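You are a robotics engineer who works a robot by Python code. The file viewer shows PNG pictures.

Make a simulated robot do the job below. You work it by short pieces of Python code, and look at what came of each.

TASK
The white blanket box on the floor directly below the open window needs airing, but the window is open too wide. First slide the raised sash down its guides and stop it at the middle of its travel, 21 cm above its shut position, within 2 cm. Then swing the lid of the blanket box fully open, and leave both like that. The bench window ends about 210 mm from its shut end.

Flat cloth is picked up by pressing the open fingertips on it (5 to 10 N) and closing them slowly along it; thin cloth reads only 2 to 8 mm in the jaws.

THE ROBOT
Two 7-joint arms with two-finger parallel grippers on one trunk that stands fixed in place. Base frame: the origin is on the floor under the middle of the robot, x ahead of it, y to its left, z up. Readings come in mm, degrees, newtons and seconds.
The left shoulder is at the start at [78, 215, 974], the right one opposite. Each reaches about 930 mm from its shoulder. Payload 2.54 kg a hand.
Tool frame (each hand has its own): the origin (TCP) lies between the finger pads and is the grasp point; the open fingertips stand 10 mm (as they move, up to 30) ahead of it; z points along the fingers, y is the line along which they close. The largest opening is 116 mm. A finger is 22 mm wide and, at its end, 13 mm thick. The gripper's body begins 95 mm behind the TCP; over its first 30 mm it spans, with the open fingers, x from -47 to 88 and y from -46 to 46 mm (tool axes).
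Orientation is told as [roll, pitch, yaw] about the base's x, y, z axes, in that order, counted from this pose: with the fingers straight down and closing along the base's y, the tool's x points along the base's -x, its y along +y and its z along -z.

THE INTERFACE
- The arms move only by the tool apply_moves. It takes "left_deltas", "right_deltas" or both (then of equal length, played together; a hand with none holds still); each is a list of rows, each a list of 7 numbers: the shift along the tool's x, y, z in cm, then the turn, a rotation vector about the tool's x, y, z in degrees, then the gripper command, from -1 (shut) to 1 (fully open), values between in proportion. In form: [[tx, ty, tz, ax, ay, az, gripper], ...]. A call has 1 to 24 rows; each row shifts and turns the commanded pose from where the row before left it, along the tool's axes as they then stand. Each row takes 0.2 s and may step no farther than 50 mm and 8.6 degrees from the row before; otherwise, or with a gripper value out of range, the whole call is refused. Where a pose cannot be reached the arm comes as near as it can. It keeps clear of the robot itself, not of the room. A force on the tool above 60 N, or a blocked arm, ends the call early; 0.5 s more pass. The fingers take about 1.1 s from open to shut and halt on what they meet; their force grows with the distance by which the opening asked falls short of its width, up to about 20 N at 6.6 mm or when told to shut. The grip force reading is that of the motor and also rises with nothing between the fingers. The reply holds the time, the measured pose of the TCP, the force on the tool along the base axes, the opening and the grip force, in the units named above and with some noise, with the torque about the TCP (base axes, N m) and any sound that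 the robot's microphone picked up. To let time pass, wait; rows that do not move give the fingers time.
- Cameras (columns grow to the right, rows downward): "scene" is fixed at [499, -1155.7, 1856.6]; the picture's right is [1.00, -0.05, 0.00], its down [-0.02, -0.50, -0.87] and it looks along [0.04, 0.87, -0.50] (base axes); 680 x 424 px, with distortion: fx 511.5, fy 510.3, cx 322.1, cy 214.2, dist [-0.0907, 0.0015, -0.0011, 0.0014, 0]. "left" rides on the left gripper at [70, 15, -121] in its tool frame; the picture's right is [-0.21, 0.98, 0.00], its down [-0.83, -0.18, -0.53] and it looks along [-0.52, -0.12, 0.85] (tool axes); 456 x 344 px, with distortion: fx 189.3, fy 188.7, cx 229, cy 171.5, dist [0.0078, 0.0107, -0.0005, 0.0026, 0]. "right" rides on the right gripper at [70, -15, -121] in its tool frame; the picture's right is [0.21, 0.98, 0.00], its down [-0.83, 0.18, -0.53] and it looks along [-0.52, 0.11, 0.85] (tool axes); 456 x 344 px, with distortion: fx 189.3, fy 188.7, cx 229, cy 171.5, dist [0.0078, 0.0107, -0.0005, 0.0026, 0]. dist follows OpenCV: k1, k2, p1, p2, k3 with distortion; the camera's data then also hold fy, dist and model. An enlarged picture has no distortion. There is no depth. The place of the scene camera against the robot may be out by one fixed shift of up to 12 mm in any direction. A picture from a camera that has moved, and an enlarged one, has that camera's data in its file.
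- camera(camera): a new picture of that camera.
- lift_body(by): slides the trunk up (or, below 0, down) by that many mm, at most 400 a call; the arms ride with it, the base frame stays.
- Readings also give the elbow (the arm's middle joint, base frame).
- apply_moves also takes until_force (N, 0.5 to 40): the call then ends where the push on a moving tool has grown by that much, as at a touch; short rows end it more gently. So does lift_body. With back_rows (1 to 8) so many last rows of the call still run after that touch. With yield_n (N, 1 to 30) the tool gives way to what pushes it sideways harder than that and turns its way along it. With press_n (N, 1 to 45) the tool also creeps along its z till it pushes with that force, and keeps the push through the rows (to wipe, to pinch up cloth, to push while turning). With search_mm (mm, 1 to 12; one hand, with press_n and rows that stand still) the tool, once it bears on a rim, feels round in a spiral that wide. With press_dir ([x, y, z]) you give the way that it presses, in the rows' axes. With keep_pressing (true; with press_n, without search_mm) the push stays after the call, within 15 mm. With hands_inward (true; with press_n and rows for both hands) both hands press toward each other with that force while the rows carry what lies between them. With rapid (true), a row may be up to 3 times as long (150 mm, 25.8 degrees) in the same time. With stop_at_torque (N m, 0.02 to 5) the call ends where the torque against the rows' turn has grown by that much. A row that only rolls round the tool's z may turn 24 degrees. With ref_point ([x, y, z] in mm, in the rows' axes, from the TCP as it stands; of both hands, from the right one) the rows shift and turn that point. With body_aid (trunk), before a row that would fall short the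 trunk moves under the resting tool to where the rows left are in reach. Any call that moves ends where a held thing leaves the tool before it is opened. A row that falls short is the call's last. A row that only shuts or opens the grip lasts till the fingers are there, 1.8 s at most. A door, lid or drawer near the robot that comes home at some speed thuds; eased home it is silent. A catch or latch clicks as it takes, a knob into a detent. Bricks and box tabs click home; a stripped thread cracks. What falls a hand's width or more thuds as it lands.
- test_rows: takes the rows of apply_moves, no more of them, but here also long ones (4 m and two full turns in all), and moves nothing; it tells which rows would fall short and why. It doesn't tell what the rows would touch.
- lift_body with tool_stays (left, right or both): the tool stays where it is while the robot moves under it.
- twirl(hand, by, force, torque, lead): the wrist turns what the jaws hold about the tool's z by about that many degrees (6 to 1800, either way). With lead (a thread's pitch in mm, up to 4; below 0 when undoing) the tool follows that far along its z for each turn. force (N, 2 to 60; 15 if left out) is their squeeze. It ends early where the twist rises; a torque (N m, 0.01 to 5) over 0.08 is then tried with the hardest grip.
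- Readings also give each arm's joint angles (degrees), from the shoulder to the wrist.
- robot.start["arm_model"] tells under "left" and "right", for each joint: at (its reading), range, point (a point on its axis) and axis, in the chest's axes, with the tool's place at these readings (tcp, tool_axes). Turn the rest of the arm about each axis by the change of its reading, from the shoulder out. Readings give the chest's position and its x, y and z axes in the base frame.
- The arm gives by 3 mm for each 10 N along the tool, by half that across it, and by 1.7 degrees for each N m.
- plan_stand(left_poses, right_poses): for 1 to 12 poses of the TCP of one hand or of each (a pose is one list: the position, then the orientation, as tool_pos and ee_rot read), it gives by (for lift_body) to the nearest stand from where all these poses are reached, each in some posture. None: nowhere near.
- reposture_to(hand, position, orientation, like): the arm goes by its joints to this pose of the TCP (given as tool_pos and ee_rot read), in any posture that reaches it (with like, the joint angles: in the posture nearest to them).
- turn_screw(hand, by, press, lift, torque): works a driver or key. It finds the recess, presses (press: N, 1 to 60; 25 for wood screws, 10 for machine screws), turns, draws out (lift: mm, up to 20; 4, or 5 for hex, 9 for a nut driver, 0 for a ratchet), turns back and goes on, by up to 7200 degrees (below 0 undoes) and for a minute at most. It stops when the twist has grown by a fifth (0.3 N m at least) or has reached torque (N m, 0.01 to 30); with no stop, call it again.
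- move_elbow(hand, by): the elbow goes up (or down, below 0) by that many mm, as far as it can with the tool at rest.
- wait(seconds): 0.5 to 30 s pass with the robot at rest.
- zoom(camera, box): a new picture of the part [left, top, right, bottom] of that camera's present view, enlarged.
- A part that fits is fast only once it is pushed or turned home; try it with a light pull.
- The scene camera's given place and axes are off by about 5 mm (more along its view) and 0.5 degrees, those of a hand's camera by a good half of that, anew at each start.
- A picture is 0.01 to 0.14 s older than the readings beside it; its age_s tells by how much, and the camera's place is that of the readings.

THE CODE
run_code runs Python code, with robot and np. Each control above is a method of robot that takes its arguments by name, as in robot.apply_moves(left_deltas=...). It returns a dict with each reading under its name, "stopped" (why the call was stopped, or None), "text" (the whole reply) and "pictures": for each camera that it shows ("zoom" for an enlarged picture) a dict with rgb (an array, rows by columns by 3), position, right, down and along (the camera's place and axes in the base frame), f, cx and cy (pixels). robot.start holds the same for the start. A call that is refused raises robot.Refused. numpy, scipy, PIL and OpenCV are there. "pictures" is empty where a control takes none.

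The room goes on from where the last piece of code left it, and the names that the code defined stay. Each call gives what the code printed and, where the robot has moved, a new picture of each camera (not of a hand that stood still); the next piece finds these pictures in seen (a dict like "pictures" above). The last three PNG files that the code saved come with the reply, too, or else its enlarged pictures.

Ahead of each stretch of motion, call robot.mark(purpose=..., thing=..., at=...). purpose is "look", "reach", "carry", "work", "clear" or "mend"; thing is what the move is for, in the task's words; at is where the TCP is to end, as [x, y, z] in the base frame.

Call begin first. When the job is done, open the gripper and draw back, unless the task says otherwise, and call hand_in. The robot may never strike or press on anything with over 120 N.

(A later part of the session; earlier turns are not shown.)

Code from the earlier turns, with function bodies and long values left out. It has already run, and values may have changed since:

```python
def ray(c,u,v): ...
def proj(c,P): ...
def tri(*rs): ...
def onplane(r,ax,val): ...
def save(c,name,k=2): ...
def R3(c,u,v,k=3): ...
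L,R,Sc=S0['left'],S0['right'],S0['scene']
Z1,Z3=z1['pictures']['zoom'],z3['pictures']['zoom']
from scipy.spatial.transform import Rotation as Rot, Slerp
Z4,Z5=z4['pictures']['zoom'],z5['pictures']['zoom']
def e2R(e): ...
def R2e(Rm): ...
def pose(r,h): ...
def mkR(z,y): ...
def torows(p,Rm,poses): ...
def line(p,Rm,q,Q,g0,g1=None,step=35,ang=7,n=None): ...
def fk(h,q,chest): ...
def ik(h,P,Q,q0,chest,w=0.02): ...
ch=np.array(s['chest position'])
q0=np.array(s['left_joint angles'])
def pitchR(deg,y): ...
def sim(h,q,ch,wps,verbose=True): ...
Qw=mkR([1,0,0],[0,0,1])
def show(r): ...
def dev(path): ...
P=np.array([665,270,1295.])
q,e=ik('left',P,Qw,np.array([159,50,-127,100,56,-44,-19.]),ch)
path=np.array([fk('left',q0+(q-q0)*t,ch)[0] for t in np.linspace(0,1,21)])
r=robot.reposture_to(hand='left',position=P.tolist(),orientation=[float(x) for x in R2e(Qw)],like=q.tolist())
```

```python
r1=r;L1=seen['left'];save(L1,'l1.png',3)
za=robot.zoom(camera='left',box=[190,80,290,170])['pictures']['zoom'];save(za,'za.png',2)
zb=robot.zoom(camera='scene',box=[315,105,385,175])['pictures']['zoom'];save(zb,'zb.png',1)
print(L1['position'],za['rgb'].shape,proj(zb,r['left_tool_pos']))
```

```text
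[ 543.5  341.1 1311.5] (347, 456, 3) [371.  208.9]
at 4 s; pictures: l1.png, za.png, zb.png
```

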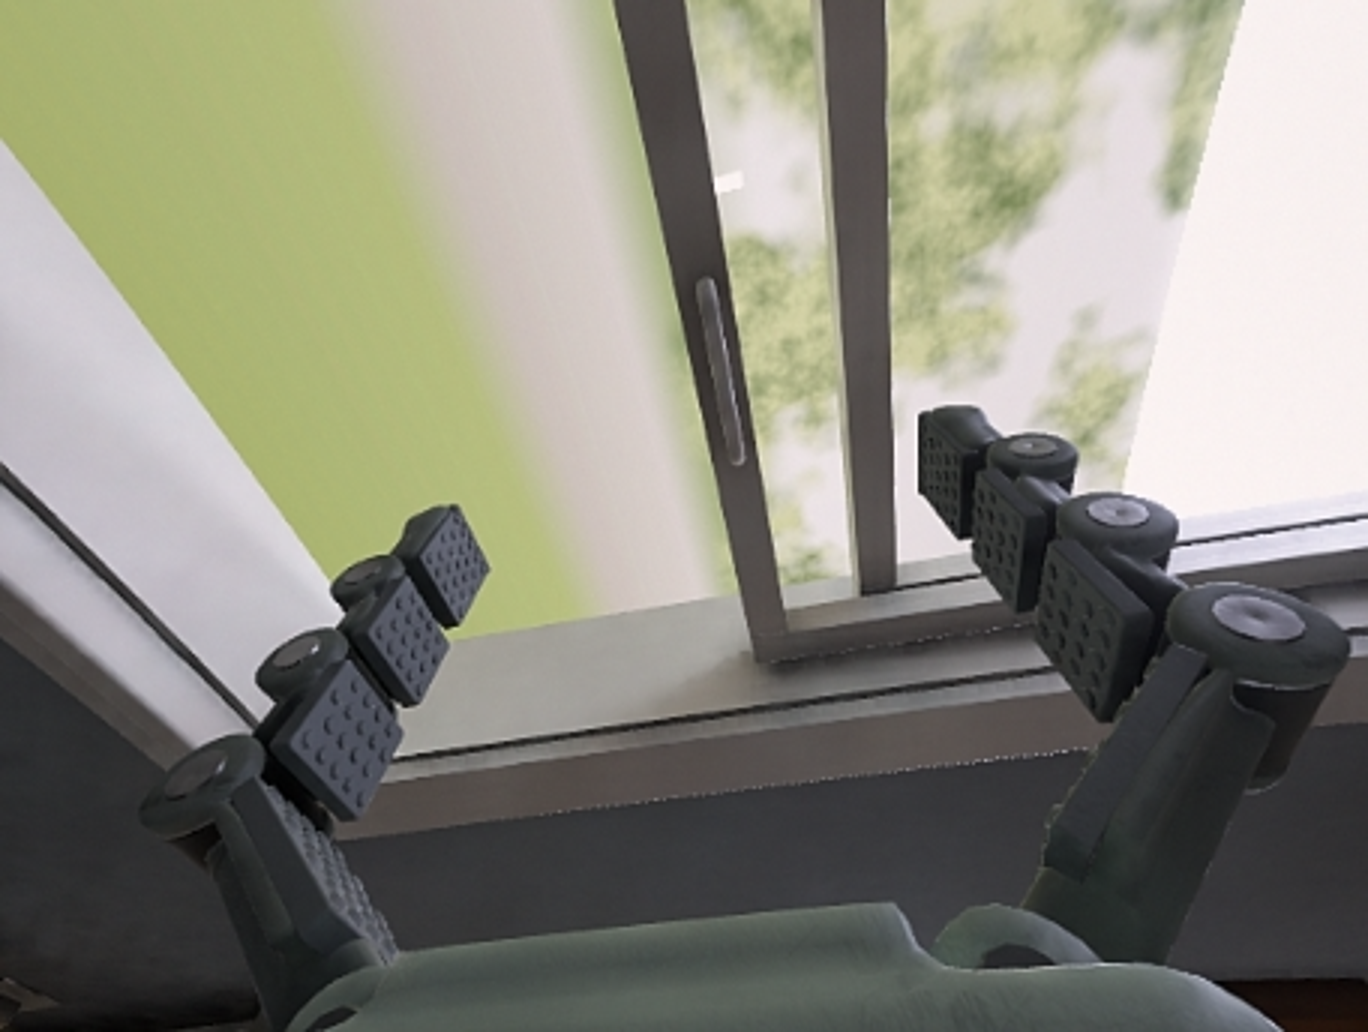

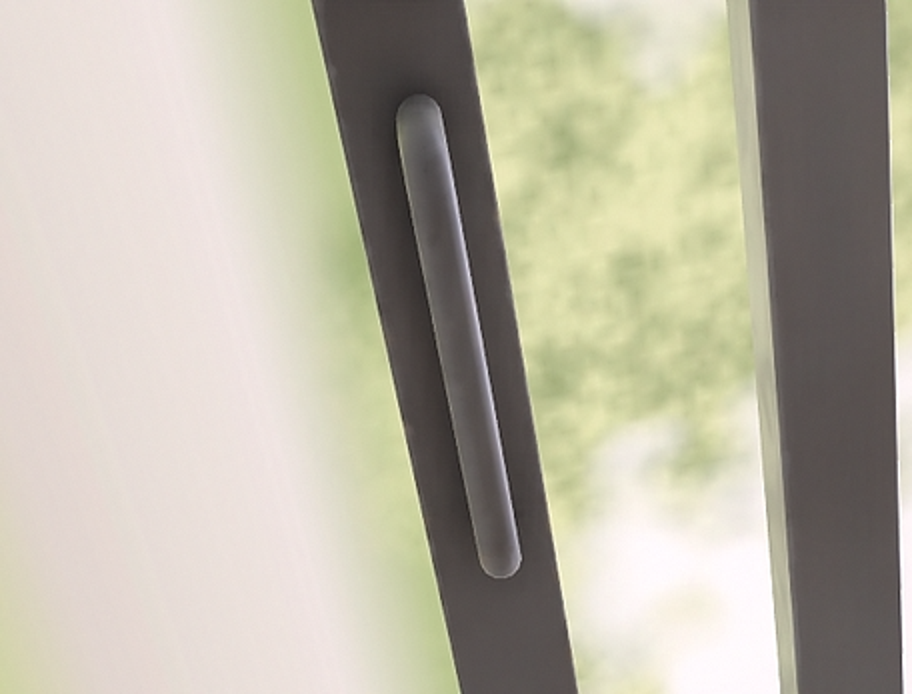

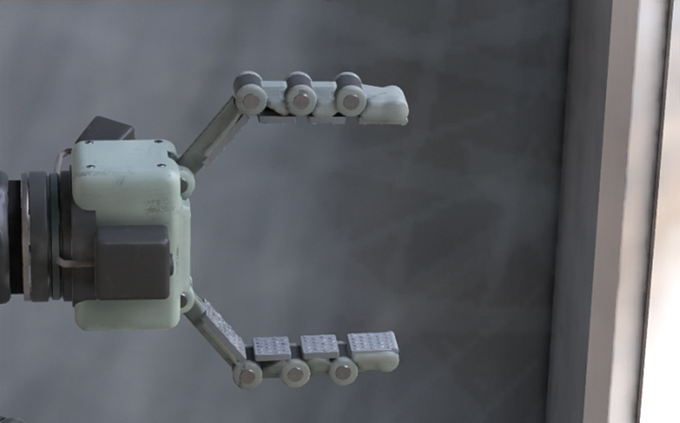

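```python
o,d=ray(zb,381,230);T=np.array(r1['left_tool_pos']);off=T-(o+d*((T-o)@d));print('off',off)
def rs(c,u,v,k=1):
    o,d=R3(c,u,v,k);return o+off,d
print('bar left corner',tri(R3(za,499,556,2),rs(Z4,252,194)))
print('bar right corner',tri(R3(za,419,116,2),rs(Z4,298,275)))
print('sash bottom-left front corner',tri(R3(L1,757,661),rs(Z4,209,68)))
print('sash rail top-left inner',tri(R3(L1,787,631),rs(Z4,232,30)))
for nm,(u,v) in dict(postL=(312,189),postR=(371,277),barmid=(268,230)).items():
    print(nm,onplane(rs(Z4,u,v),2,1308))
for x in (890,900):
    print('rail bottom',onplane(R3(za,312,0,2),0,x),onplane(R3(za,458,693,2),0,x),'top',onplane(R3(za,464,0,2),0,x),onplane(R3(za,578,693,2),0,x))
# lines parallel to y: intersect in xz
def xz(*rr):
    A=[];b=[]
    for o,d in rr:
        n=np.array([d[2],-d[0]]);n/=np.linalg.norm(n);A.append(n);b.append(n@o[[0,2]])
    A=np.array(A);b=np.array(b);x=np.linalg.lstsq(A,b,rcond=None)[0];return x,A@x-b
print('sill dark line',xz(R3(L1,125,594),R3(L,800,777),R3(R,840,748),rs(Z5,340,172)))
print('sill outer edge',xz(R3(L1,170,370),R3(L,800,853),R3(R,840,830)))
print('sill far corner',onplane(rs(Z5,301,60),2,880),onplane(rs(Z5,398,58),2,880))
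for nm,ps in dict(a=[[862,215,1308],[862,215,1110]]).items():
    p,Rm=pose(r1,'left')
    print(robot.test_rows(left_deltas=torows(p,Rm,[(np.array(a,float),Qw,1) for a in ps]))['text'])
    print(robot.test_rows(left_deltas=torows(p,Rm,[(np.array(a,float)-[0,0,78],Qw,1) for a in ps]))['text'])
```

```text
off [-4.8  4.4  9.6]
bar left corner (array([ 841.4,  195.7, 1322.7]), [15.8, 15.8])
bar right corner (array([ 885.8,  270.5, 1291.5]), [17.8, 17.8])
sash bottom-left front corner (array([ 785. ,  117.8, 1356.8]), [63.5, 63.5])
sash rail top-left inner (array([ 798.5,  117.2, 1374. ]), [59.8, 59.8])
postL [ 890.9  280.6 1308. ]
postR [ 891.9  181.6 1308. ]
barmid [ 861.3  234.4 1308. ]
rail bottom [ 890.   304.4 1290.1] [ 890.   124.7 1289. ] top [ 890.   297.5 1322.1] [ 890.   117.6 1321.8]
rail bottom [ 900.   303.4 1289.5] [ 900.   118.5 1288.3] top [ 900.   296.2 1322.4] [ 900.   111.2 1322.1]
sill dark line (array([845.8, 887.7]), array([-4.1,  3.2, -1.6,  2.8]))
sill outer edge (array([958.7, 906.7]), array([ 0.8,  2.5, -3.3]))
sill far corner [849.9 491.8 880. ] [991.4 490.8 880. ]
left hand would fall short: row 1, 2 (row 1: joint 2 at its end (1 is at the shoulder); short by 47.0 mm and 0.0 degrees; another posture of the arm reaches the last pose; with body_aid the robot looks for a place from which the rows are in reach)
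left hand would fall short: row 1 (row 1: joint 2 at its end (1 is at the shoulder); short by 11.0 mm and 0.0 degrees; another posture of the arm reaches the last pose; with body_aid the robot looks for a place from which the rows are in reach)
at 4 s; pictures: scene
```

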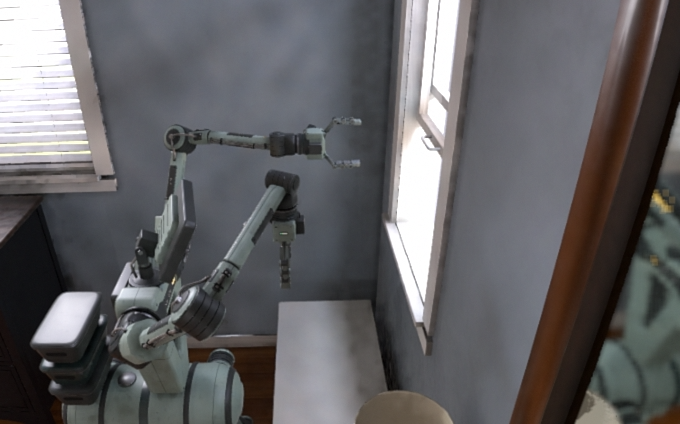

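```python
print('bar left corner',tri(R3(za,419,116,2),rs(Z4,252,194)))
print('bar right corner',tri(R3(za,499,556,2),rs(Z4,298,275)))
print('sash bottom-right corner',onplane(R3(L1,757,661),0,890),' left', onplane(rs(Z4,209,68),0,890))
q1=np.array(r1['left_joint angles']);ch=np.array(r1['chest position'])
# option A: lean tool upward in this branch
for dz in (0,70):
  for pit in (0,-10,-20,-30):
    q,e=ik('left',np.array([858,230,1307.]),pitchR(pit,[0,0,1]),q1,ch+[0,0,dz]);print(dz,pit,q,round(e,1))
# option B: reposture on the way in
for P in ([760,235,1307.],[790,235,1307.],[760,270,1307.]):
    q,e=ik('left',np.array(P),Qw,q1,ch);print('same branch',P,round(e,1))
    for a in ([125,45,-80],[140,45,-100],[150,35,-120],[160,25,-140]):
        q,e=ik('left',np.array(P),Qw,np.array([*a,80,55,-45,-25],float),ch)
        path=np.array([fk('left',q1+(q-q1)*t,ch)[0] for t in np.linspace(0,1,21)])
        print(P,q,round(e,1),round(dev(path)),path.min(0),path.max(0))
```

```text
bar left corner (array([ 864.9,  280.7, 1307.3]), [1.1, 1.1])
bar right corner (array([ 861. ,  179.7, 1308.9]), [1.3, 1.3])
sash bottom-right corner [ 890.   -32.9 1291.3]  left [ 890.   483.9 1291.9]
0 0 [-59.1 147.   89.9  61.1  51.5 -38.5 -43.6] 26.0
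0 -10 [-62.1 147.   89.9  62.6  33.  -33.1 -28.2] 12.6
0 -20 [-65.6 147.   89.8  63.3   8.4 -30.2  -7.1] 6.2
0 -30 [-66.  147.   83.4  63.4 -18.  -31.8  20.9] 8.6
70 0 [-60.5 147.   82.8  64.5  44.9 -37.4 -31.7] 0.2
70 -10 [-54.8 147.   65.8  68.9  21.2 -31.2   2.1] 0.0
70 -20 [-57.2 147.   63.2  70.   -4.1 -35.   25.6] 0.0
70 -30 [-64.  147.   68.1  68.  -24.1 -40.8  37.7] 0.0
same branch [760, 235, 1307.0] 0.0
[760, 235, 1307.0] [125.8  41.  -88.7  79.2  49.9 -51.4 -37.7] 0.0 474 [ 523.1  235.  1118.6] [ 773.5  713.4 1341.6]
[760, 235, 1307.0] [ 135.8   40.1 -104.7   79.1   54.9  -45.2  -31.3] 0.0 478 [ 521.6  235.  1100.3] [ 777.6  715.8 1339.3]
[760, 235, 1307.0] [ 144.7   37.3 -119.5   79.1   59.3  -38.7  -25.1] 0.0 480 [ 524.1  235.  1081.9] [ 784.8  712.7 1336. ]
[760, 235, 1307.0] [ 152.4   32.5 -133.8   79.1   63.4  -31.5  -18.3] 0.0 476 [ 530.1  235.  1059.1] [ 792.8  708.7 1331.3]
same branch [790, 235, 1307.0] 0.0
[790, 235, 1307.0] [124.4  37.4 -89.2  72.   50.5 -47.9 -40. ] 0.0 492 [ 524.9  235.  1103. ] [ 802.8  731.  1343.7]
[790, 235, 1307.0] [ 133.3   36.5 -104.7   72.    56.1  -41.9  -33.7] 0.0 494 [ 524.8  235.  1082.6] [ 807.   731.9 1340.6]
[790, 235, 1307.0] [ 141.3   33.9 -119.2   72.    61.1  -35.8  -27.7] 0.0 496 [ 528.1  235.  1061.7] [ 813.1  728.1 1336.6]
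[790, 235, 1307.0] [ 148.3   29.5 -133.3   72.    66.   -28.9  -21.4] 0.0 494 [ 533.7  235.  1037.2] [ 821.1  723.2 1331.3]
same branch [760, 270, 1307.0] 0.0
[760, 270, 1307.0] [125.6  44.2 -88.3  78.5  52.4 -49.1 -41.9] 0.0 478 [ 519.3  270.  1126.2] [ 768.7  718.7 1344.4]
[760, 270, 1307.0] [ 135.9   43.4 -104.8   78.5   57.3  -42.8  -35.7] 0.0 482 [ 517.3  270.  1105.6] [ 773.9  720.2 1340.9]
[760, 270, 1307.0] [ 145.1   40.5 -120.2   78.5   61.7  -36.2  -29.7] 0.0 485 [ 519.3  270.  1084.9] [ 780.9  718.7 1337.6]
[760, 270, 1307.0] [ 153.1   35.6 -135.2   78.5   65.9  -28.9  -22.9] 0.0 483 [ 526.7  270.  1060.8] [ 791.   713.4 1332.6]
at 4 s; pictures: none, as the robot has not moved
```

```python
def ypR(yaw,pit): return Rot.from_euler('z',yaw,degrees=True).as_matrix()@pitchR(pit,[0,0,1])
def pyR(yaw,pit): return Rot.from_euler('y',pit,degrees=True).as_matrix()@Rot.from_euler('z',yaw,degrees=True).as_matrix()@Qw
p,Rm=pose(r1,'left')
for yaw in (0,-10,-15,-20,-25):
  for pit in (0,-10):
    Q=pyR(yaw,pit);G=np.array([848,233,1307.])
    ps=[G-Q[:,2]*60,G,G-[0,0,100],G-[0,0,205],G-[0,0,205]-Q[:,2]*100]
    print(yaw,pit,robot.test_rows(left_deltas=torows(p,Rm,[(a,Q,1) for a in ps]))['text'][:150], ik('left',G,Q,q1,ch))
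```

```text
0 0 left hand would fall short: row 2 (row 2: joint 2 at its end (1 is at the shoulder); short by 30.0 mm and 0.0 degrees; another posture of the arm reac (array([-58.5, 147. ,  89.9,  61.5,  51.9, -39.8, -43.7]), np.float64(17.90611435997398))
0 -10 left hand would fall short: row 2 (row 2: joint 2 at its end (1 is at the shoulder); short by 7.0 mm and 0.0 degrees; another posture of the arm reach (array([-61.4, 147. ,  89.7,  63.1,  33.6, -34.4, -28.4]), np.float64(4.139507544377053))
-10 0 left hand would fall short: row 2 (row 2: joint 2 at its end (1 is at the shoulder); short by 10.0 mm and 0.0 degrees; another posture of the arm reac (array([-58.4, 147. ,  89.8,  55.6,  72.5, -32.1, -63.2]), np.float64(6.740602293283933))
-10 -10 every row is in reach (array([-50.7, 147. ,  67.3,  59.7,  52.4, -15.2, -29.4]), np.float64(0.0535349452421408))
-15 0 left hand would fall short: row 2 (row 2: joint 2 at its end (1 is at the shoulder); short by 7.0 mm and 0.0 degrees; another posture of the arm reach (array([-58.5, 147. ,  89.7,  52.3,  86.8, -29.8, -77.1]), np.float64(4.506103237381918))
-15 -10 every row is in reach (array([-49.4, 147. ,  63.3,  57.3,  79.6,  -8. , -54. ]), np.float64(0.1034332103717989))
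-20 0 left hand would fall short: row 2 (row 2: joint 2 at its end (1 is at the shoulder); short by 8.0 mm and 0.0 degrees; another posture of the arm reach (array([-58.5, 147. ,  89.1,  49. , -76.8,  29.1,  87.4]), np.float64(4.719717405195477))
-20 -10 every row is in reach (array([-49.8, 147. ,  62.3,  53.9, -35.4,   7.8,  61.6]), np.float64(0.2719672699033565))
-25 0 left hand would fall short: row 2 (row 2: joint 2 at its end (1 is at the shoulder); short by 11.0 mm and 0.0 degrees; another posture of the arm reac (array([-59. , 147. ,  89.3,  45.9, -62.1,  30.6,  72.8]), np.float64(7.403632303247841))
-25 -10 left hand would fall short: row 4 (row 4: joint 1 at its end (1 is at the shoulder); short by 66.0 mm and 0.0 degrees; another posture of the arm reac (array([-52.2, 147. ,  65.6,  49.3, -13.1,  14.7,  36.8]), np.float64(0.19810944393996055))
at 4 s; pictures: scene
```

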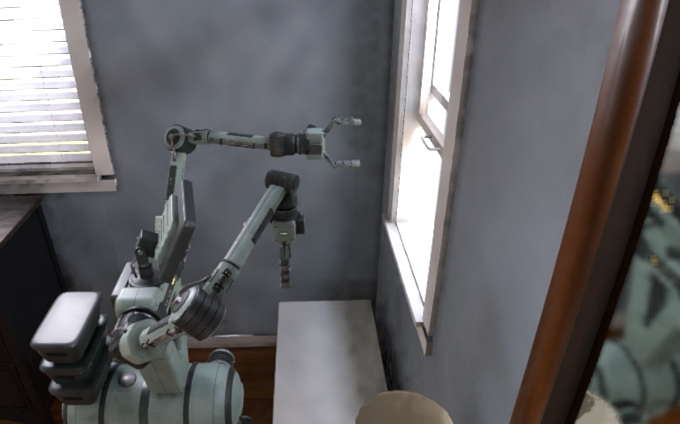

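```python
from scipy.interpolate import CubicSpline, PchipInterpolator
def gcmd(mm): return float(np.clip(mm/58-1,-1,1))
def ease(n):
    t=np.arange(1,n+1)/n;return 0.5*t+0.5*(3*t**2-2*t**3)
def bez(pts,t):
    pts=[np.array(a,float) for a in pts]
    while len(pts)>1: pts=[a+(b-a)*t for a,b in zip(pts[:-1],pts[1:])]
    return pts[0]
def slerp(A,B,t): return A@Rot.from_rotvec(Rot.from_matrix(A.T@B).as_rotvec()*np.clip(t,0,1)).as_matrix()
Qg=pyR(-10,-10);bar=np.array([862,231,1308.]);G=bar-Qg[:,2]*13
p,Rm=pose(r1,'left')
ps=[(bez([p,G-Qg[:,2]*90,G],t),slerp(Rm,Qg,t*1.6),gcmd(116-66*min(1,t*1.4))) for t in ease(10)]
rows=torows(p,Rm,ps)
tt=robot.test_rows(left_deltas=rows)['text'];print(tt)
if tt.startswith('every'):
    robot.mark(purpose='reach',thing='sash handle',at=G.tolist())
    r=robot.apply_moves(left_deltas=rows);show(r)
    zc=robot.zoom(camera='scene',box=[390,110,460,180])['pictures']['zoom']
    zd=robot.zoom(camera='left',box=[170,90,300,220])['pictures']['zoom']
```

```text
every row is in reach
stopped None
time: 6.1
left_tool_pos: [848.0, 233.9, 1302.9]
left_ee_rot: [100.2, 1.8, -99.7]
left_force: [0.0, 0.3, 0.1]
left_ft_torque: [-0.02, 0.0, -0.02]
left_opening: 50.0
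left_gripper_force: 0.1
left_joint angles: [-51.6, 146.7, 68.8, 59.9, 50.9, -15.6, -29.3]
left_elbow: [320.9, 392.0, 1156.9]
left joints allow a turn about the tool's z of: [140.0, -220.0]
trunk travel left (down, up): [-211.0, 78.0]
chest position: [48.0, -0.0, 974.4]
at 6 s; pictures: scene, left, 035_zoom.png, 036_zoom.png
```

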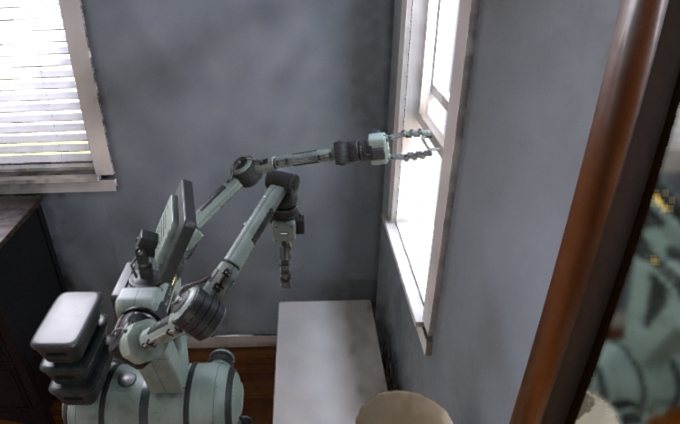

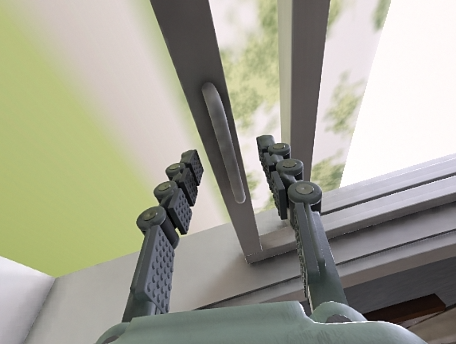

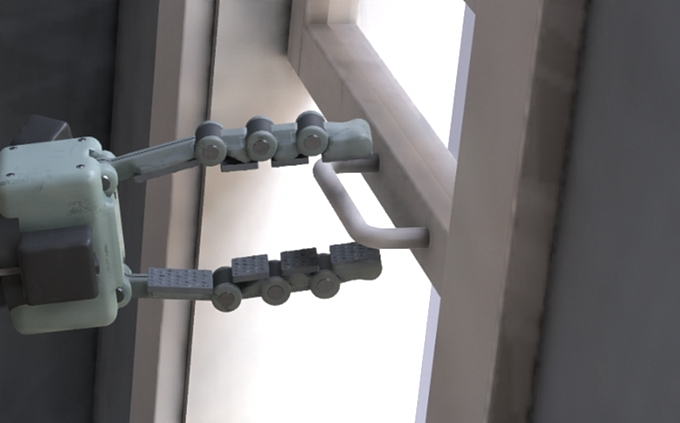

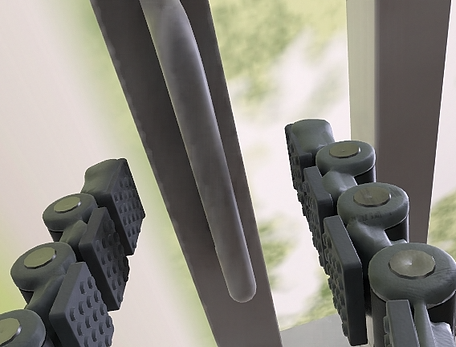

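```python
L2=seen['left'];r2=r
ze=robot.zoom(camera='left',box=[0,230,110,330])['pictures']['zoom']
print('sill outer right corner',tri(R3(L,600,876),ray(L2,55,278)))
print('sash corner',tri(R3(L1,757,661),ray(L2,247,263)))
print('rail bottom',xz(R3(za,312,0,2),R3(za,458,693,2),ray(L2,150,0),ray(zd,213,346),rs(Z4,209,68)))
robot.mark(purpose='reach',thing='sash handle',at=G.tolist())
r=robot.apply_moves(left_deltas=[[0,0,0,0,0,0,-1]]);show(r)
zc=robot.zoom(camera='scene',box=[390,110,460,180])['pictures']['zoom']
```

```text
sill outer right corner (array([979.8, -29.2, 896.4]), [4.0, 4.0])
sash corner (array([ 888.2,  -31. , 1290.3]), [1.1, 1.1])
rail bottom (array([ 892. , 1288.9]), array([ 1.1, -0. ,  0.7, -1.9,  0.1]))
stopped None
time: 7.4
left_tool_pos: [848.5, 232.9, 1306.7]
left_ee_rot: [100.3, 1.8, -99.8]
left_force: [0.6, 0.7, 3.1]
left_mean force: [0.03, -0.05, 0.93]
left_ft_torque: [-0.04, -0.01, -0.02]
left_opening: 9.7
left_gripper_force: 20.1
left_joint angles: [-51.5, 146.9, 68.6, 59.6, 50.9, -15.5, -29.1]
left_elbow: [320.0, 391.8, 1157.9]
left joints allow a turn about the tool's z of: [140.0, -220.0]
trunk travel left (down, up): [-211.0, 78.0]
chest position: [48.0, -0.1, 974.5]
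at 7 s; pictures: scene, left, 038_zoom.png, 040_zoom.png
```

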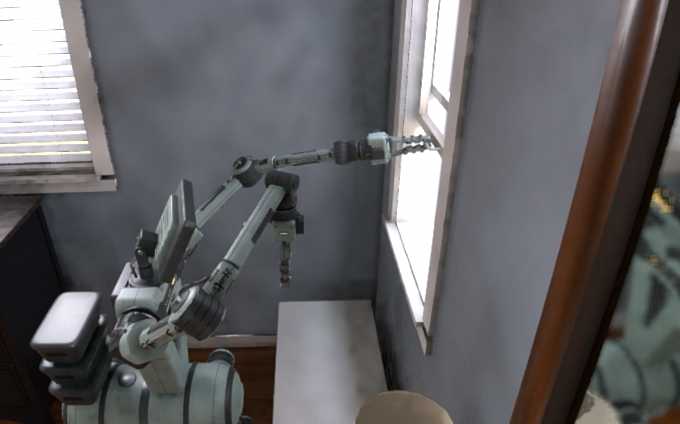

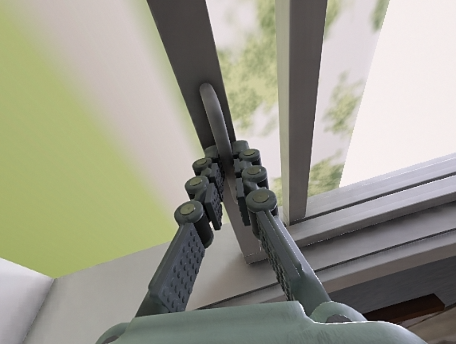

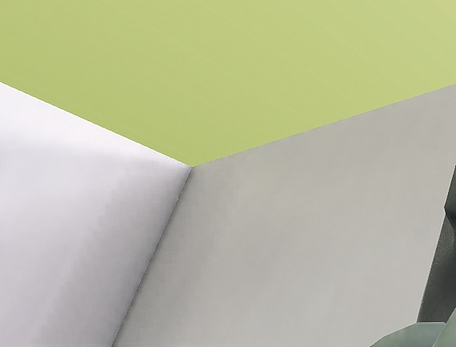

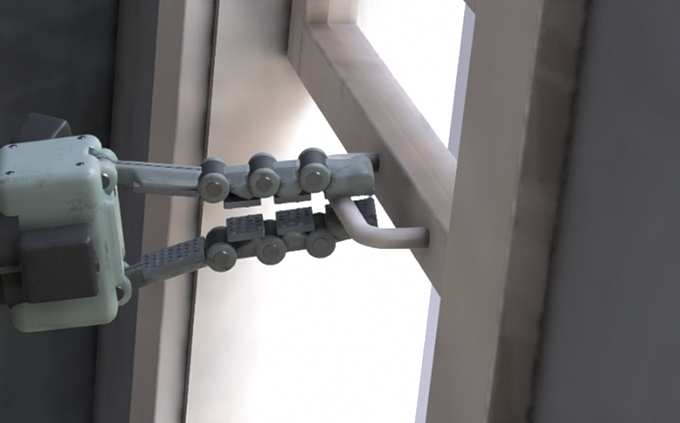

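```python
r3=r;L3=seen['left']
G2=G-[0,0,190]
n=16;t=np.arange(1,n+1)/n;t=0.3*t+0.7*(3*t**2-2*t**3)
rows=torows(G,Qg,[(G+(G2-G)*a,Qg,-1) for a in t])
tt=robot.test_rows(left_deltas=rows)['text'];print(tt)
if tt.startswith('every'):
    robot.mark(purpose='work',thing='window sash',at=G2.tolist())
    r=robot.apply_moves(left_deltas=rows);show(r)
    zc=robot.zoom(camera='scene',box=[370,140,470,240])['pictures']['zoom']
```

```text
every row is in reach
stopped None
time: 11.0
left_tool_pos: [848.2, 231.6, 1121.2]
left_ee_rot: [100.8, 1.9, -99.7]
left_force: [0.7, -1.6, 8.1]
left_ft_torque: [-0.03, -0.16, 0.07]
left_opening: 9.7
left_gripper_force: 20.0
left_joint angles: [-65.4, 136.9, 67.6, 79.4, -10.5, -25.7, 25.1]
left_elbow: [326.2, 440.1, 1080.2]
left joints allow a turn about the tool's z of: [230.0, -150.0]
trunk travel left (down, up): [-211.0, 78.0]
chest position: [46.5, 1.2, 975.4]
at 11 s; pictures: scene, left, 044_zoom.png
```

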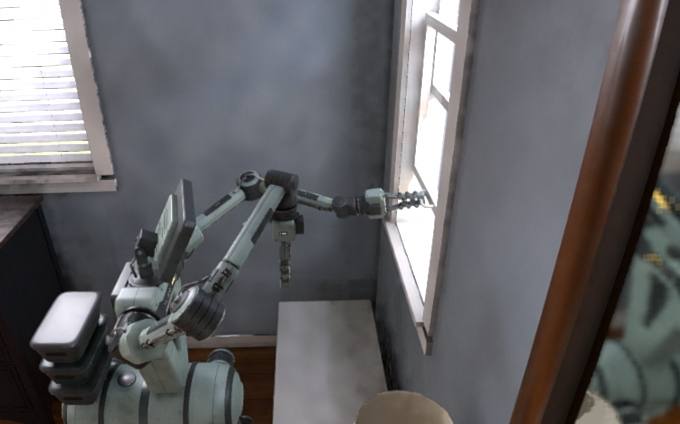

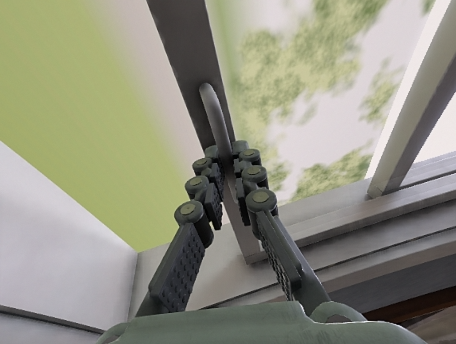

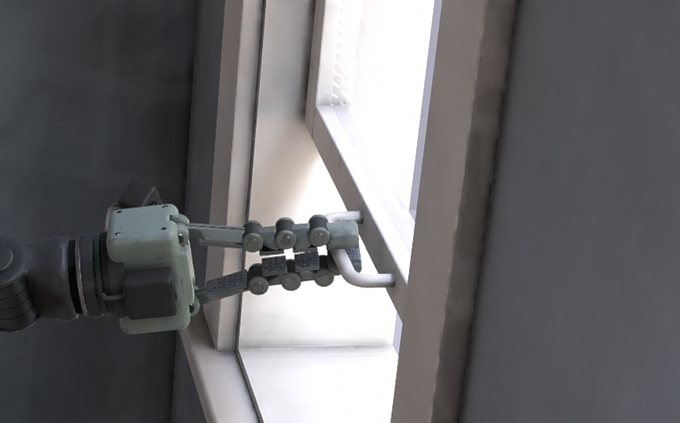

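```python
r4=r;L4=seen['left'];Zc=zc
zf=robot.zoom(camera='left',box=[60,200,280,344])['pictures']['zoom'];save(zf,'zf.png',3)
save(L4,'l4.png',3)
zg=robot.zoom(camera='scene',box=[385,155,445,232])['pictures']['zoom'];save(zg,'zg.png',2)
print('corner',tri(ray(ze,192,167),ray(L4,138,252)))
print('scene', onplane(rs(Zc,306,122),1,487),onplane(rs(Zc,285,347),1,487),onplane(rs(Zc,392,345),1,487))
print('hand',onplane(ray(L4,247,263),1,-31),onplane(ray(L4,138,252),1,-31),onplane(ray(L4,130,305),1,-31))
```

```text
corner (array([983.9, -32.2, 887.8]), [0.3, 0.3])
scene [ 892.   487.  1106.8] [892.5 487.  885.4] [989.6 487.  884.8]
hand [ 888.8  -31.  1107.5] [983.5 -31.  888.5] [884.9 -31.  889.2]
at 11 s; pictures: zf.png, l4.png, zg.png
```

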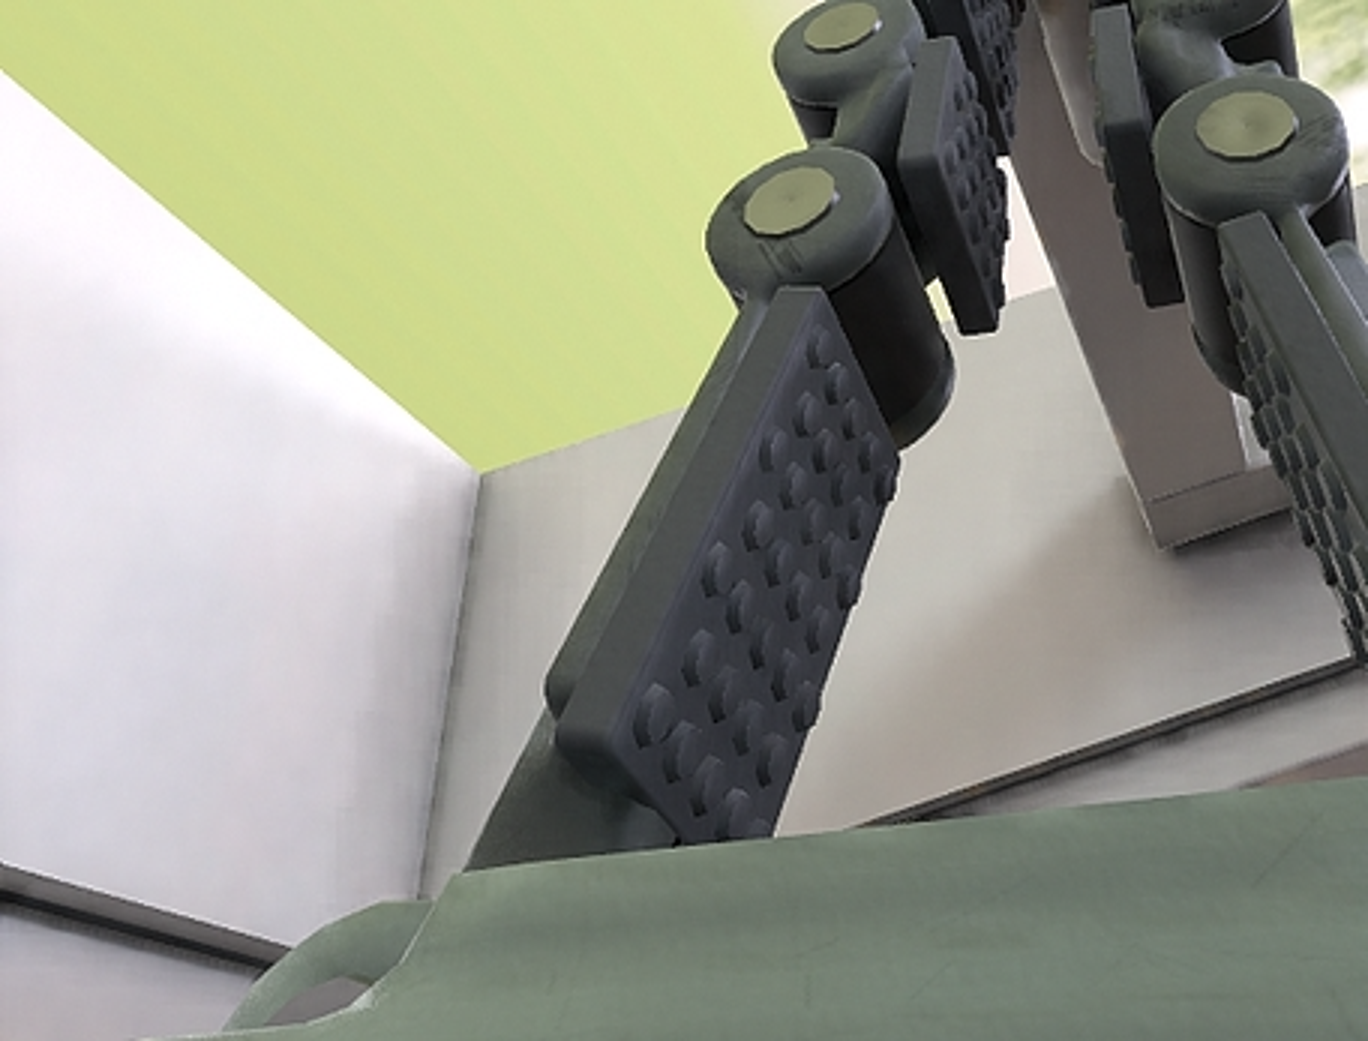

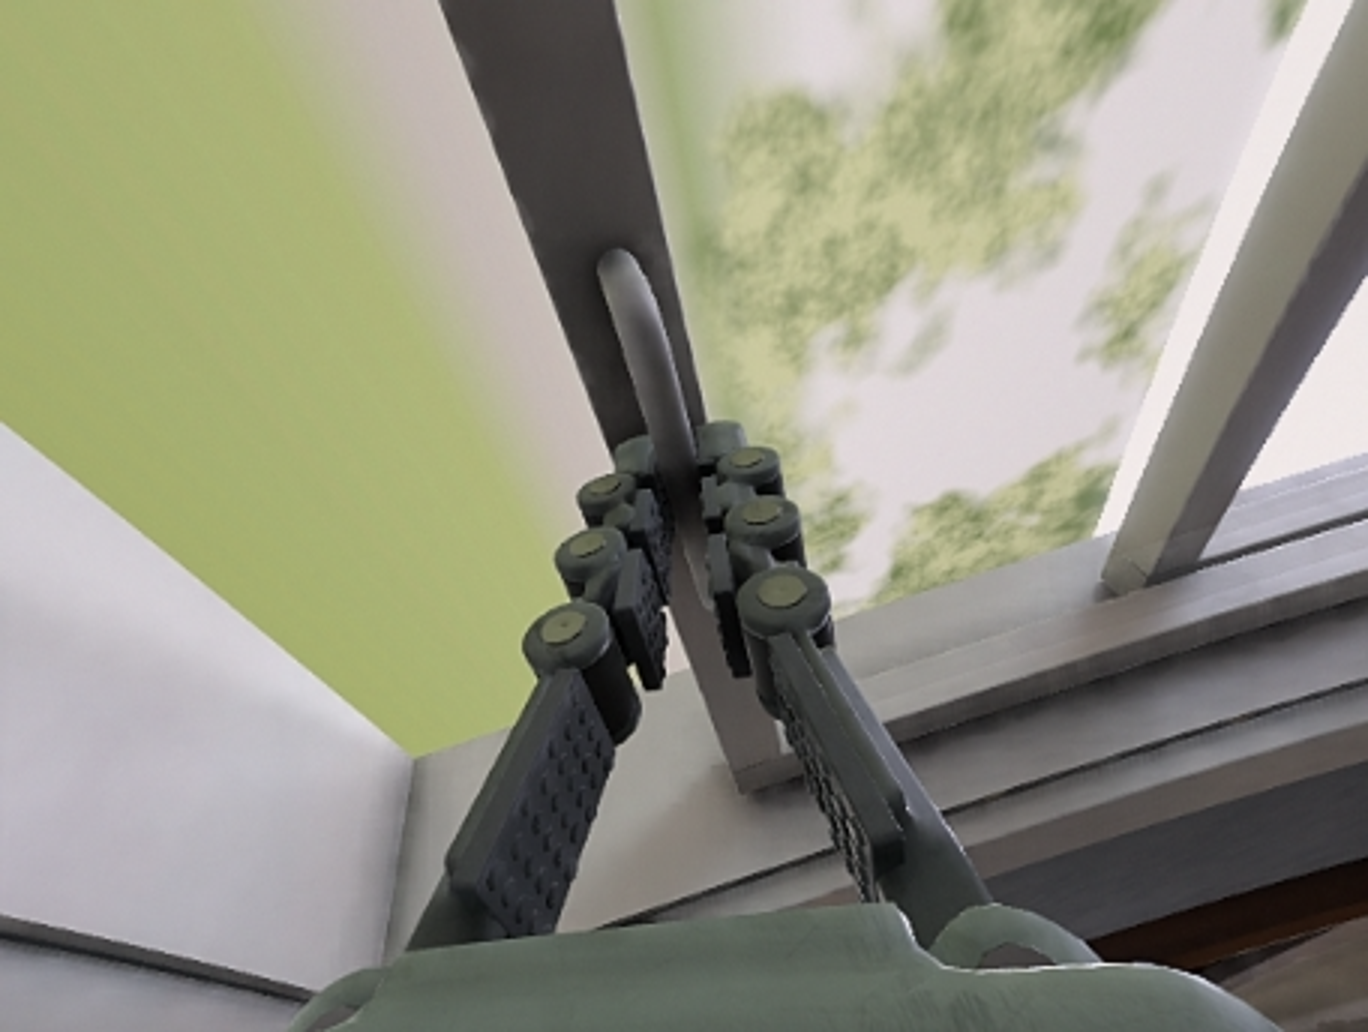

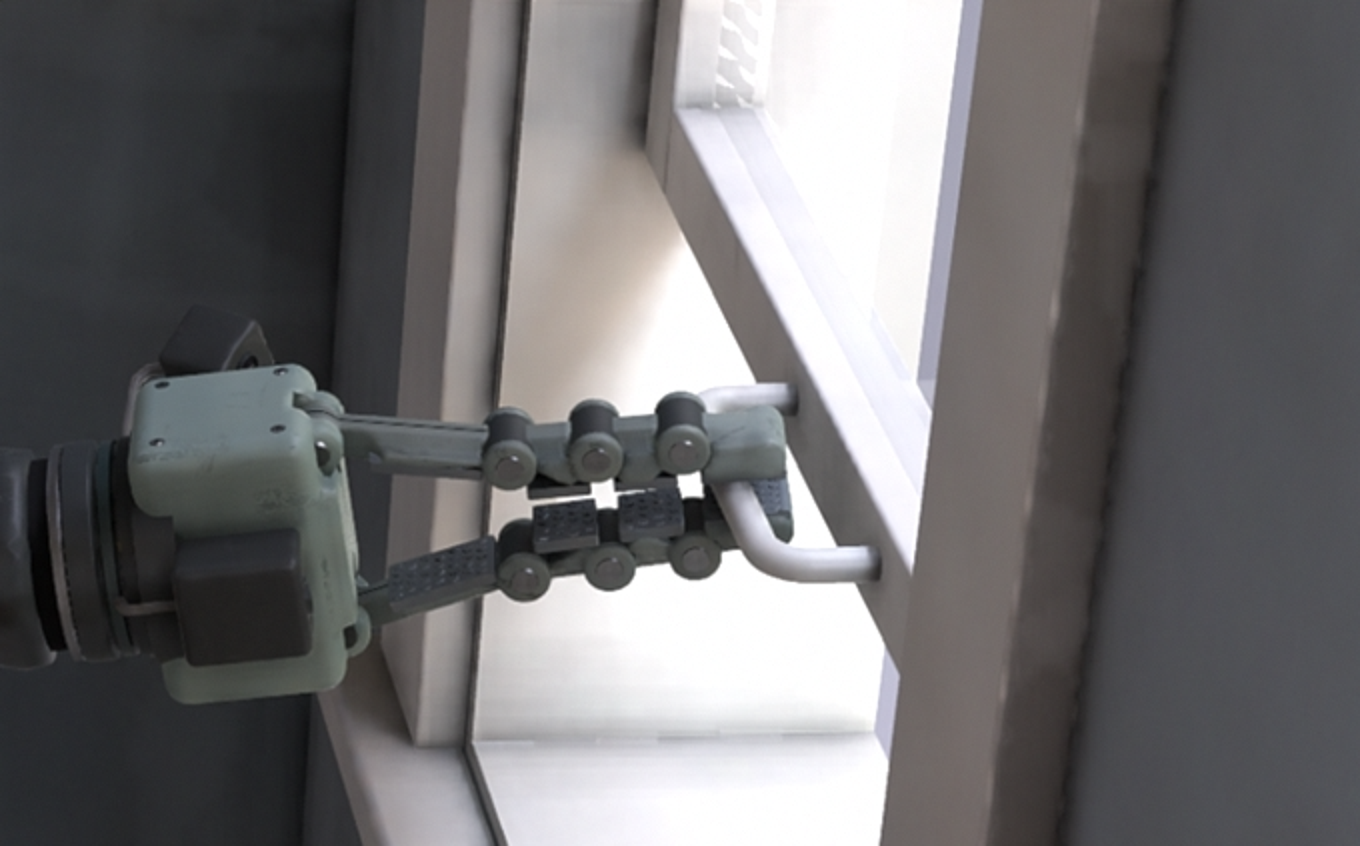

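```python
G3=G2-[0,0,8]
rows=torows(G2,Qg,[(G2+(G3-G2)*a,Qg,-1) for a in (0.35,0.7,1)])
tt=robot.test_rows(left_deltas=rows)['text'];print(tt)
if tt.startswith('every'):
    robot.mark(purpose='work',thing='window sash',at=G3.tolist())
    r=robot.apply_moves(left_deltas=rows);show(r)
    zc=robot.zoom(camera='scene',box=[370,140,470,240])['pictures']['zoom']
    zh=robot.zoom(camera='scene',box=[400,0,480,120])['pictures']['zoom']
```

```text
every row is in reach
stopped None
time: 11.8
left_tool_pos: [848.0, 231.4, 1114.2]
left_ee_rot: [100.8, 1.9, -99.7]
left_force: [-1.4, 0.0, 7.9]
left_ft_torque: [0.05, -0.19, 0.07]
left_opening: 9.7
left_gripper_force: 19.4
left_joint angles: [-62.5, 138.0, 61.7, 79.7, -14.3, -26.6, 32.7]
left_elbow: [323.4, 435.9, 1093.3]
left joints allow a turn about the tool's z of: [230.0, -140.0]
trunk travel left (down, up): [-211.0, 78.0]
chest position: [46.3, 1.2, 975.2]
at 12 s; pictures: scene, left, 050_zoom.png, 051_zoom.png
```

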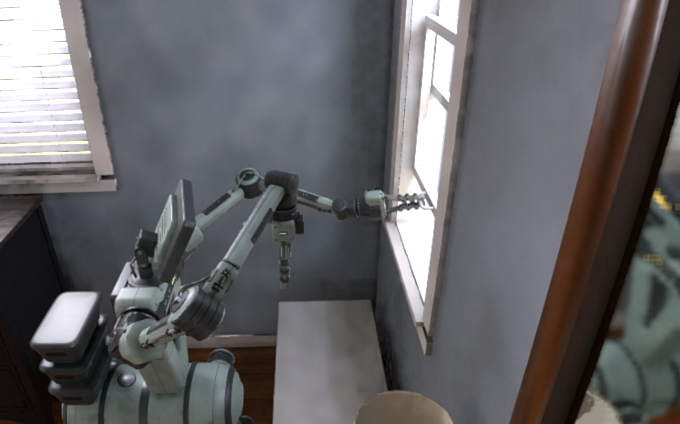

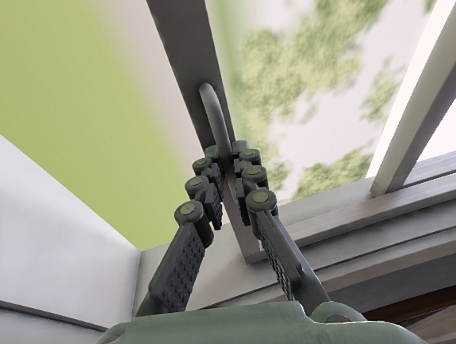

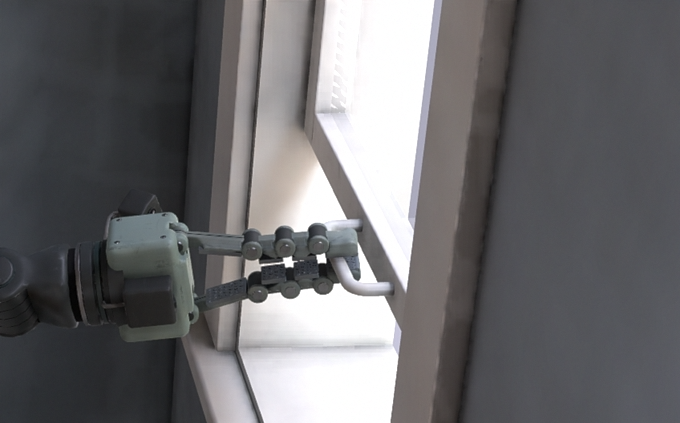

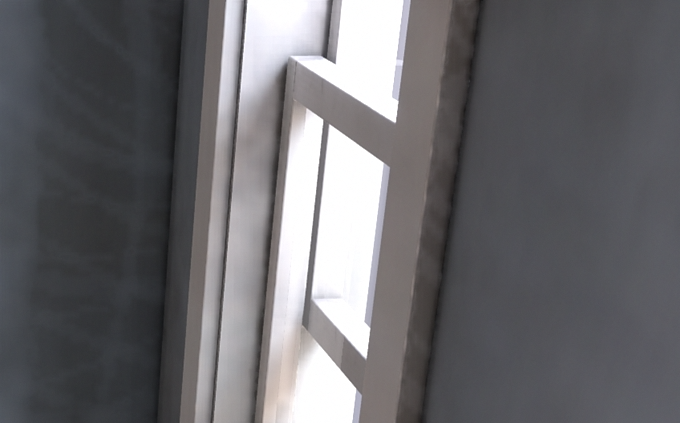

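```python
r5=r;L5=seen['left']
print('gap',onplane(rs(zc,305,131),1,487)[2]-onplane(rs(zc,285,347),1,487)[2])
print('sash top',onplane(rs(zh,290,57),1,487),'fixed rail top',onplane(rs(zh,312,299),1,455),'bottom',onplane(rs(zh,303,324),1,487))
print('lid front left',tri(R3(L,1005,177),R3(R,1224,294),rs(Z3,190,86)))
print('lid back left',tri(R3(R,1057,531),rs(Z3,434,80)))
def arc(th,y,rad=365,H=(795,400)):
    a=np.radians(th);return np.array([H[0]-rad*np.cos(a),y,H[1]+rad*np.sin(a)])
for y in (380,450,520):
  for p0,p1 in ((5,35),(15,45)):
   for yaw in (0,20):
    W=[(G3-Qg[:,2]*70,Qg),([620,330,980],ypR(yaw/2,10)),([450,y,750],ypR(yaw,p0+10)),([330,y,520],ypR(yaw,p0)),([330,y,390],ypR(yaw,p0)),([378,y,385],ypR(yaw,p0))]
    for th in (10,25,40,55,70,85,96):
        Q=ypR(yaw,p0+(p1-p0)*th/96);W.append((arc(th,y)-Q[:,2]*28,Q))
    print(y,p0,p1,yaw,robot.test_rows(left_deltas=torows(G3,Qg,[(np.array(a,float),Q,-1) for a,Q in W]))['text'][:200])
```

```text
gap 213.02116828132205
sash top [ 890.9  487.  1630. ] fixed rail top [ 926.1  455.  1420.3] bottom [ 928.6  487.  1387.2]
lid front left (array([390.9, 609.3, 417.9]), [2.9, 1.6, 3.6])
lid back left (array([791.7, 613.5, 411.9]), [0.6, 0.6])
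380 5 35 0 every row is in reach
380 5 35 20 left hand would fall short: row 3, 4, 5, 6, 7, 8, 9 (row 3: joint 4 at its end (1 is at the shoulder); short by 129.0 mm and 5.0 degrees; another posture of the arm reaches the last pose; with body_ai
380 15 45 0 every row is in reach
380 15 45 20 left hand would fall short: row 3, 4 (row 3: joint 4 at its end (1 is at the shoulder); short by 126.0 mm and 8.0 degrees; another posture of the arm reaches the last pose; with body_aid the robot loo
450 5 35 0 every row is in reach
450 5 35 20 every row is in reach
450 15 45 0 every row is in reach
450 15 45 20 every row is in reach
520 5 35 0 every row is in reach
520 5 35 20 every row is in reach
520 15 45 0 every row is in reach
520 15 45 20 every row is in reach
at 12 s; pictures: scene
```

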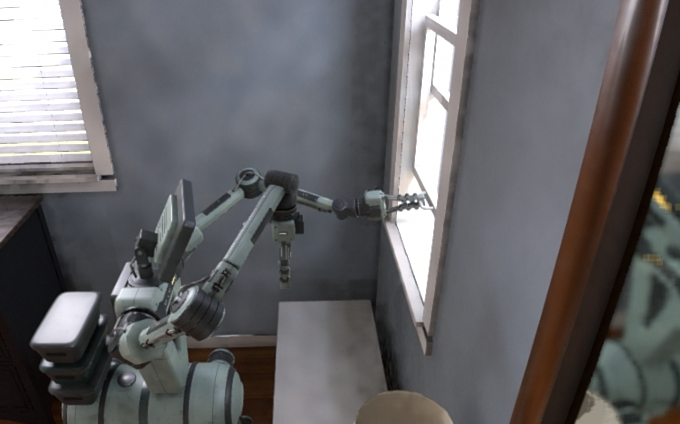

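```python
print('dresser corner',onplane(rs(Sc,85,392,2),1,760))
A=G3-Qg[:,2]*130
ps1=[(G3,Qg,gcmd(48))]+[(G3+(A-G3)*t,Qg,gcmd(48)) for t in (0.12,0.36,0.68,1)]
rows1=torows(G3,Qg,ps1)
B=np.array([318,450,405.]);Qb=ypR(0,10)
ctrl=[A,[520,340,1030],[315,490,800],B]
tt_=np.linspace(0,1,400);cur=np.array([bez(ctrl,t) for t in tt_]);sl=np.r_[0,np.cumsum(np.linalg.norm(np.diff(cur,axis=0),axis=1))];print(sl[-1])
ps2=[(bez(ctrl,np.interp(u*sl[-1],sl,tt_)),slerp(Qg,Qb,u*2),gcmd(48*(1-np.clip((u-0.2)/0.2,0,1)))) for u in ease(24)]
rows2=torows(A,Qg,ps2)
print(np.array([a[0] for a in ps2])[::3],max(np.linalg.norm(a[:3]) for a in rows2))
tt=robot.test_rows(left_deltas=torows(G3,Qg,[ps1[-1]]+ps2[1:]))['text'];print(tt)
if tt.startswith('every') and onplane(rs(Sc,85,392,2),1,760)[0]<-400:
    robot.mark(purpose='clear',thing='sash handle',at=A.tolist())
    r=robot.apply_moves(left_deltas=rows1);print(r['stopped'],r['left_tool_pos'],r['left_joint angles'])
    tt=robot.test_rows(left_deltas=rows2)['text'];print(tt)
    if r['stopped'] is None and tt.startswith('every'):
        robot.mark(purpose='reach',thing='lid of the blanket box',at=B.tolist())
        r=robot.apply_moves(left_deltas=rows2);show(r)
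```

```text
dresser corner [-600.9  760.   893. ]
884.6437947963585
[[ 705.   263.6 1080.1]
 [ 632.5  297.2 1048.9]
 [ 546.8  341.8  989.8]
 [ 463.4  388.1  900.8]
 [ 395.3  426.2  787.7]
 [ 349.7  449.1  663.9]
 [ 326.3  456.6  546.2]
 [ 318.6  453.8  450.4]] 4.600099591013918
left hand would fall short: row 9, 10, 11, 12, 18, 19, 20, 21, 22, 23, 24 (row 9: joint 4 at its end (1 is at the shoulder); short by 11.0 mm and 1.0 degrees; another posture of the arm reaches the last pose; with body_aid the robot looks for a place from which the rows are in reach)
at 12 s; pictures: scene
```

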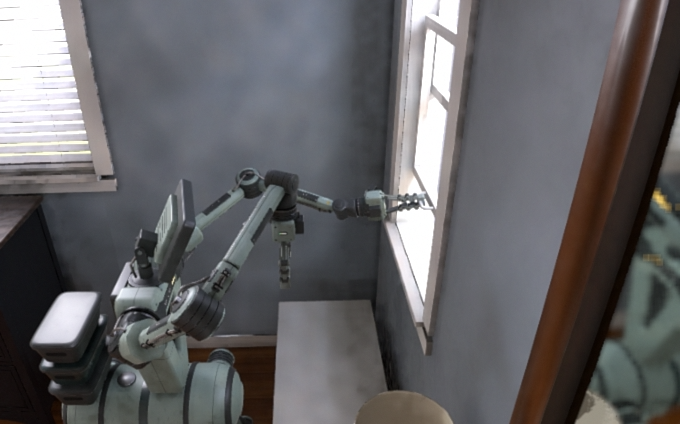

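```python
def mkpath(ctrl,Qa,Qb,bump,n=24):
    tt_=np.linspace(0,1,400);cur=np.array([bez(ctrl,t) for t in tt_]);sl=np.r_[0,np.cumsum(np.linalg.norm(np.diff(cur,axis=0),axis=1))]
    return [(bez(ctrl,np.interp(u*sl[-1],sl,tt_)),Rot.from_euler('y',bump*np.sin(np.pi*u),degrees=True).as_matrix()@slerp(Qa,Qb,u*2),gcmd(48*(1-np.clip((u-0.2)/0.2,0,1)))) for u in ease(n)]
for c1,c2 in (([580,360,950],[315,490,640]),([580,400,930],[315,500,600]),([560,330,880],[315,450,600])):
  for bump in (0,10,20):
    ps2=mkpath([A,c1,c2,B],Qg,Qb,bump)
    print(c1,c2,bump,robot.test_rows(left_deltas=torows(G3,Qg,[ps1[-1]]+ps2[1:]))['text'][:170])
  print(np.array([a[0] for a in ps2])[2::4])
```

```text
[580, 360, 950] [315, 490, 640] 0 every row is in reach
[580, 360, 950] [315, 490, 640] 10 every row is in reach
[580, 360, 950] [315, 490, 640] 20 every row is in reach
[[ 678.   287.  1040.9]
 [ 591.5  340.1  946.3]
 [ 492.8  393.6  821.2]
 [ 402.2  435.7  679. ]
 [ 340.   456.2  537.3]
 [ 318.3  452.9  424.5]]
[580, 400, 930] [315, 500, 600] 0 every row is in reach
[580, 400, 930] [315, 500, 600] 10 every row is in reach
[580, 400, 930] [315, 500, 600] 20 every row is in reach
[[ 682.9  292.8 1040.6]
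 [ 601.9  352.2  944.5]
 [ 505.6  407.1  817.9]
 [ 413.2  446.5  675.6]
 [ 345.3  462.8  535.7]
 [ 318.5  454.4  424.2]]
[560, 330, 880] [315, 450, 600] 0 every row is in reach
[560, 330, 880] [315, 450, 600] 10 every row is in reach
[560, 330, 880] [315, 450, 600] 20 every row is in reach
[[ 681.5  275.  1033.3]
 [ 599.5  313.3  931.1]
 [ 503.1  359.2  805. ]
 [ 411.2  403.6  667.8]
 [ 344.3  436.4  533.5]
 [ 318.5  449.6  424.4]]
at 12 s; pictures: scene
```

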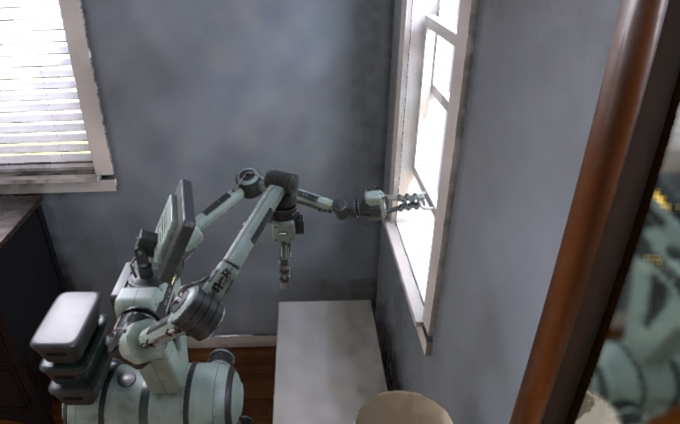

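```python
ps2=mkpath([A,[580,380,940],[315,480,630],B],Qg,Qb,5)
rows2=torows(A,Qg,ps2)
robot.mark(purpose='clear',thing='sash handle',at=A.tolist())
r=robot.apply_moves(left_deltas=rows1);print(r['stopped'],r['left_tool_pos'],r['left_joint angles'],A)
tt=robot.test_rows(left_deltas=rows2)['text'];print(tt)
if r['stopped'] is None and tt.startswith('every'):
    robot.mark(purpose='reach',thing='lid of the blanket box',at=B.tolist())
    r=robot.apply_moves(left_deltas=rows2);show(r)
```

```text
None [724.4, 255.9, 1085.4] [-49.7, 121.0, 51.2, 109.0, -12.2, -36.8, 27.7] [ 723.3  255.8 1085.5]
every row is in reach
stopped None
time: 20.1
left_tool_pos: [321.3, 451.3, 405.6]
left_ee_rot: [80.3, 0.3, -89.8]
left_force: [0.8, 0.0, -0.4]
left_ft_torque: [-0.02, 0.02, 0.0]
left_opening: 0.0
left_gripper_force: 14.9
left_joint angles: [-36.7, 17.9, 16.4, 73.0, -9.8, 43.0, -59.9]
left_elbow: [-106.7, 329.3, 695.6]
left joints allow a turn about the tool's z of: [140.0, -270.0]
trunk travel left (down, up): [-211.0, 78.0]
chest position: [48.3, -0.7, 973.0]
at 20 s; pictures: scene, left
```

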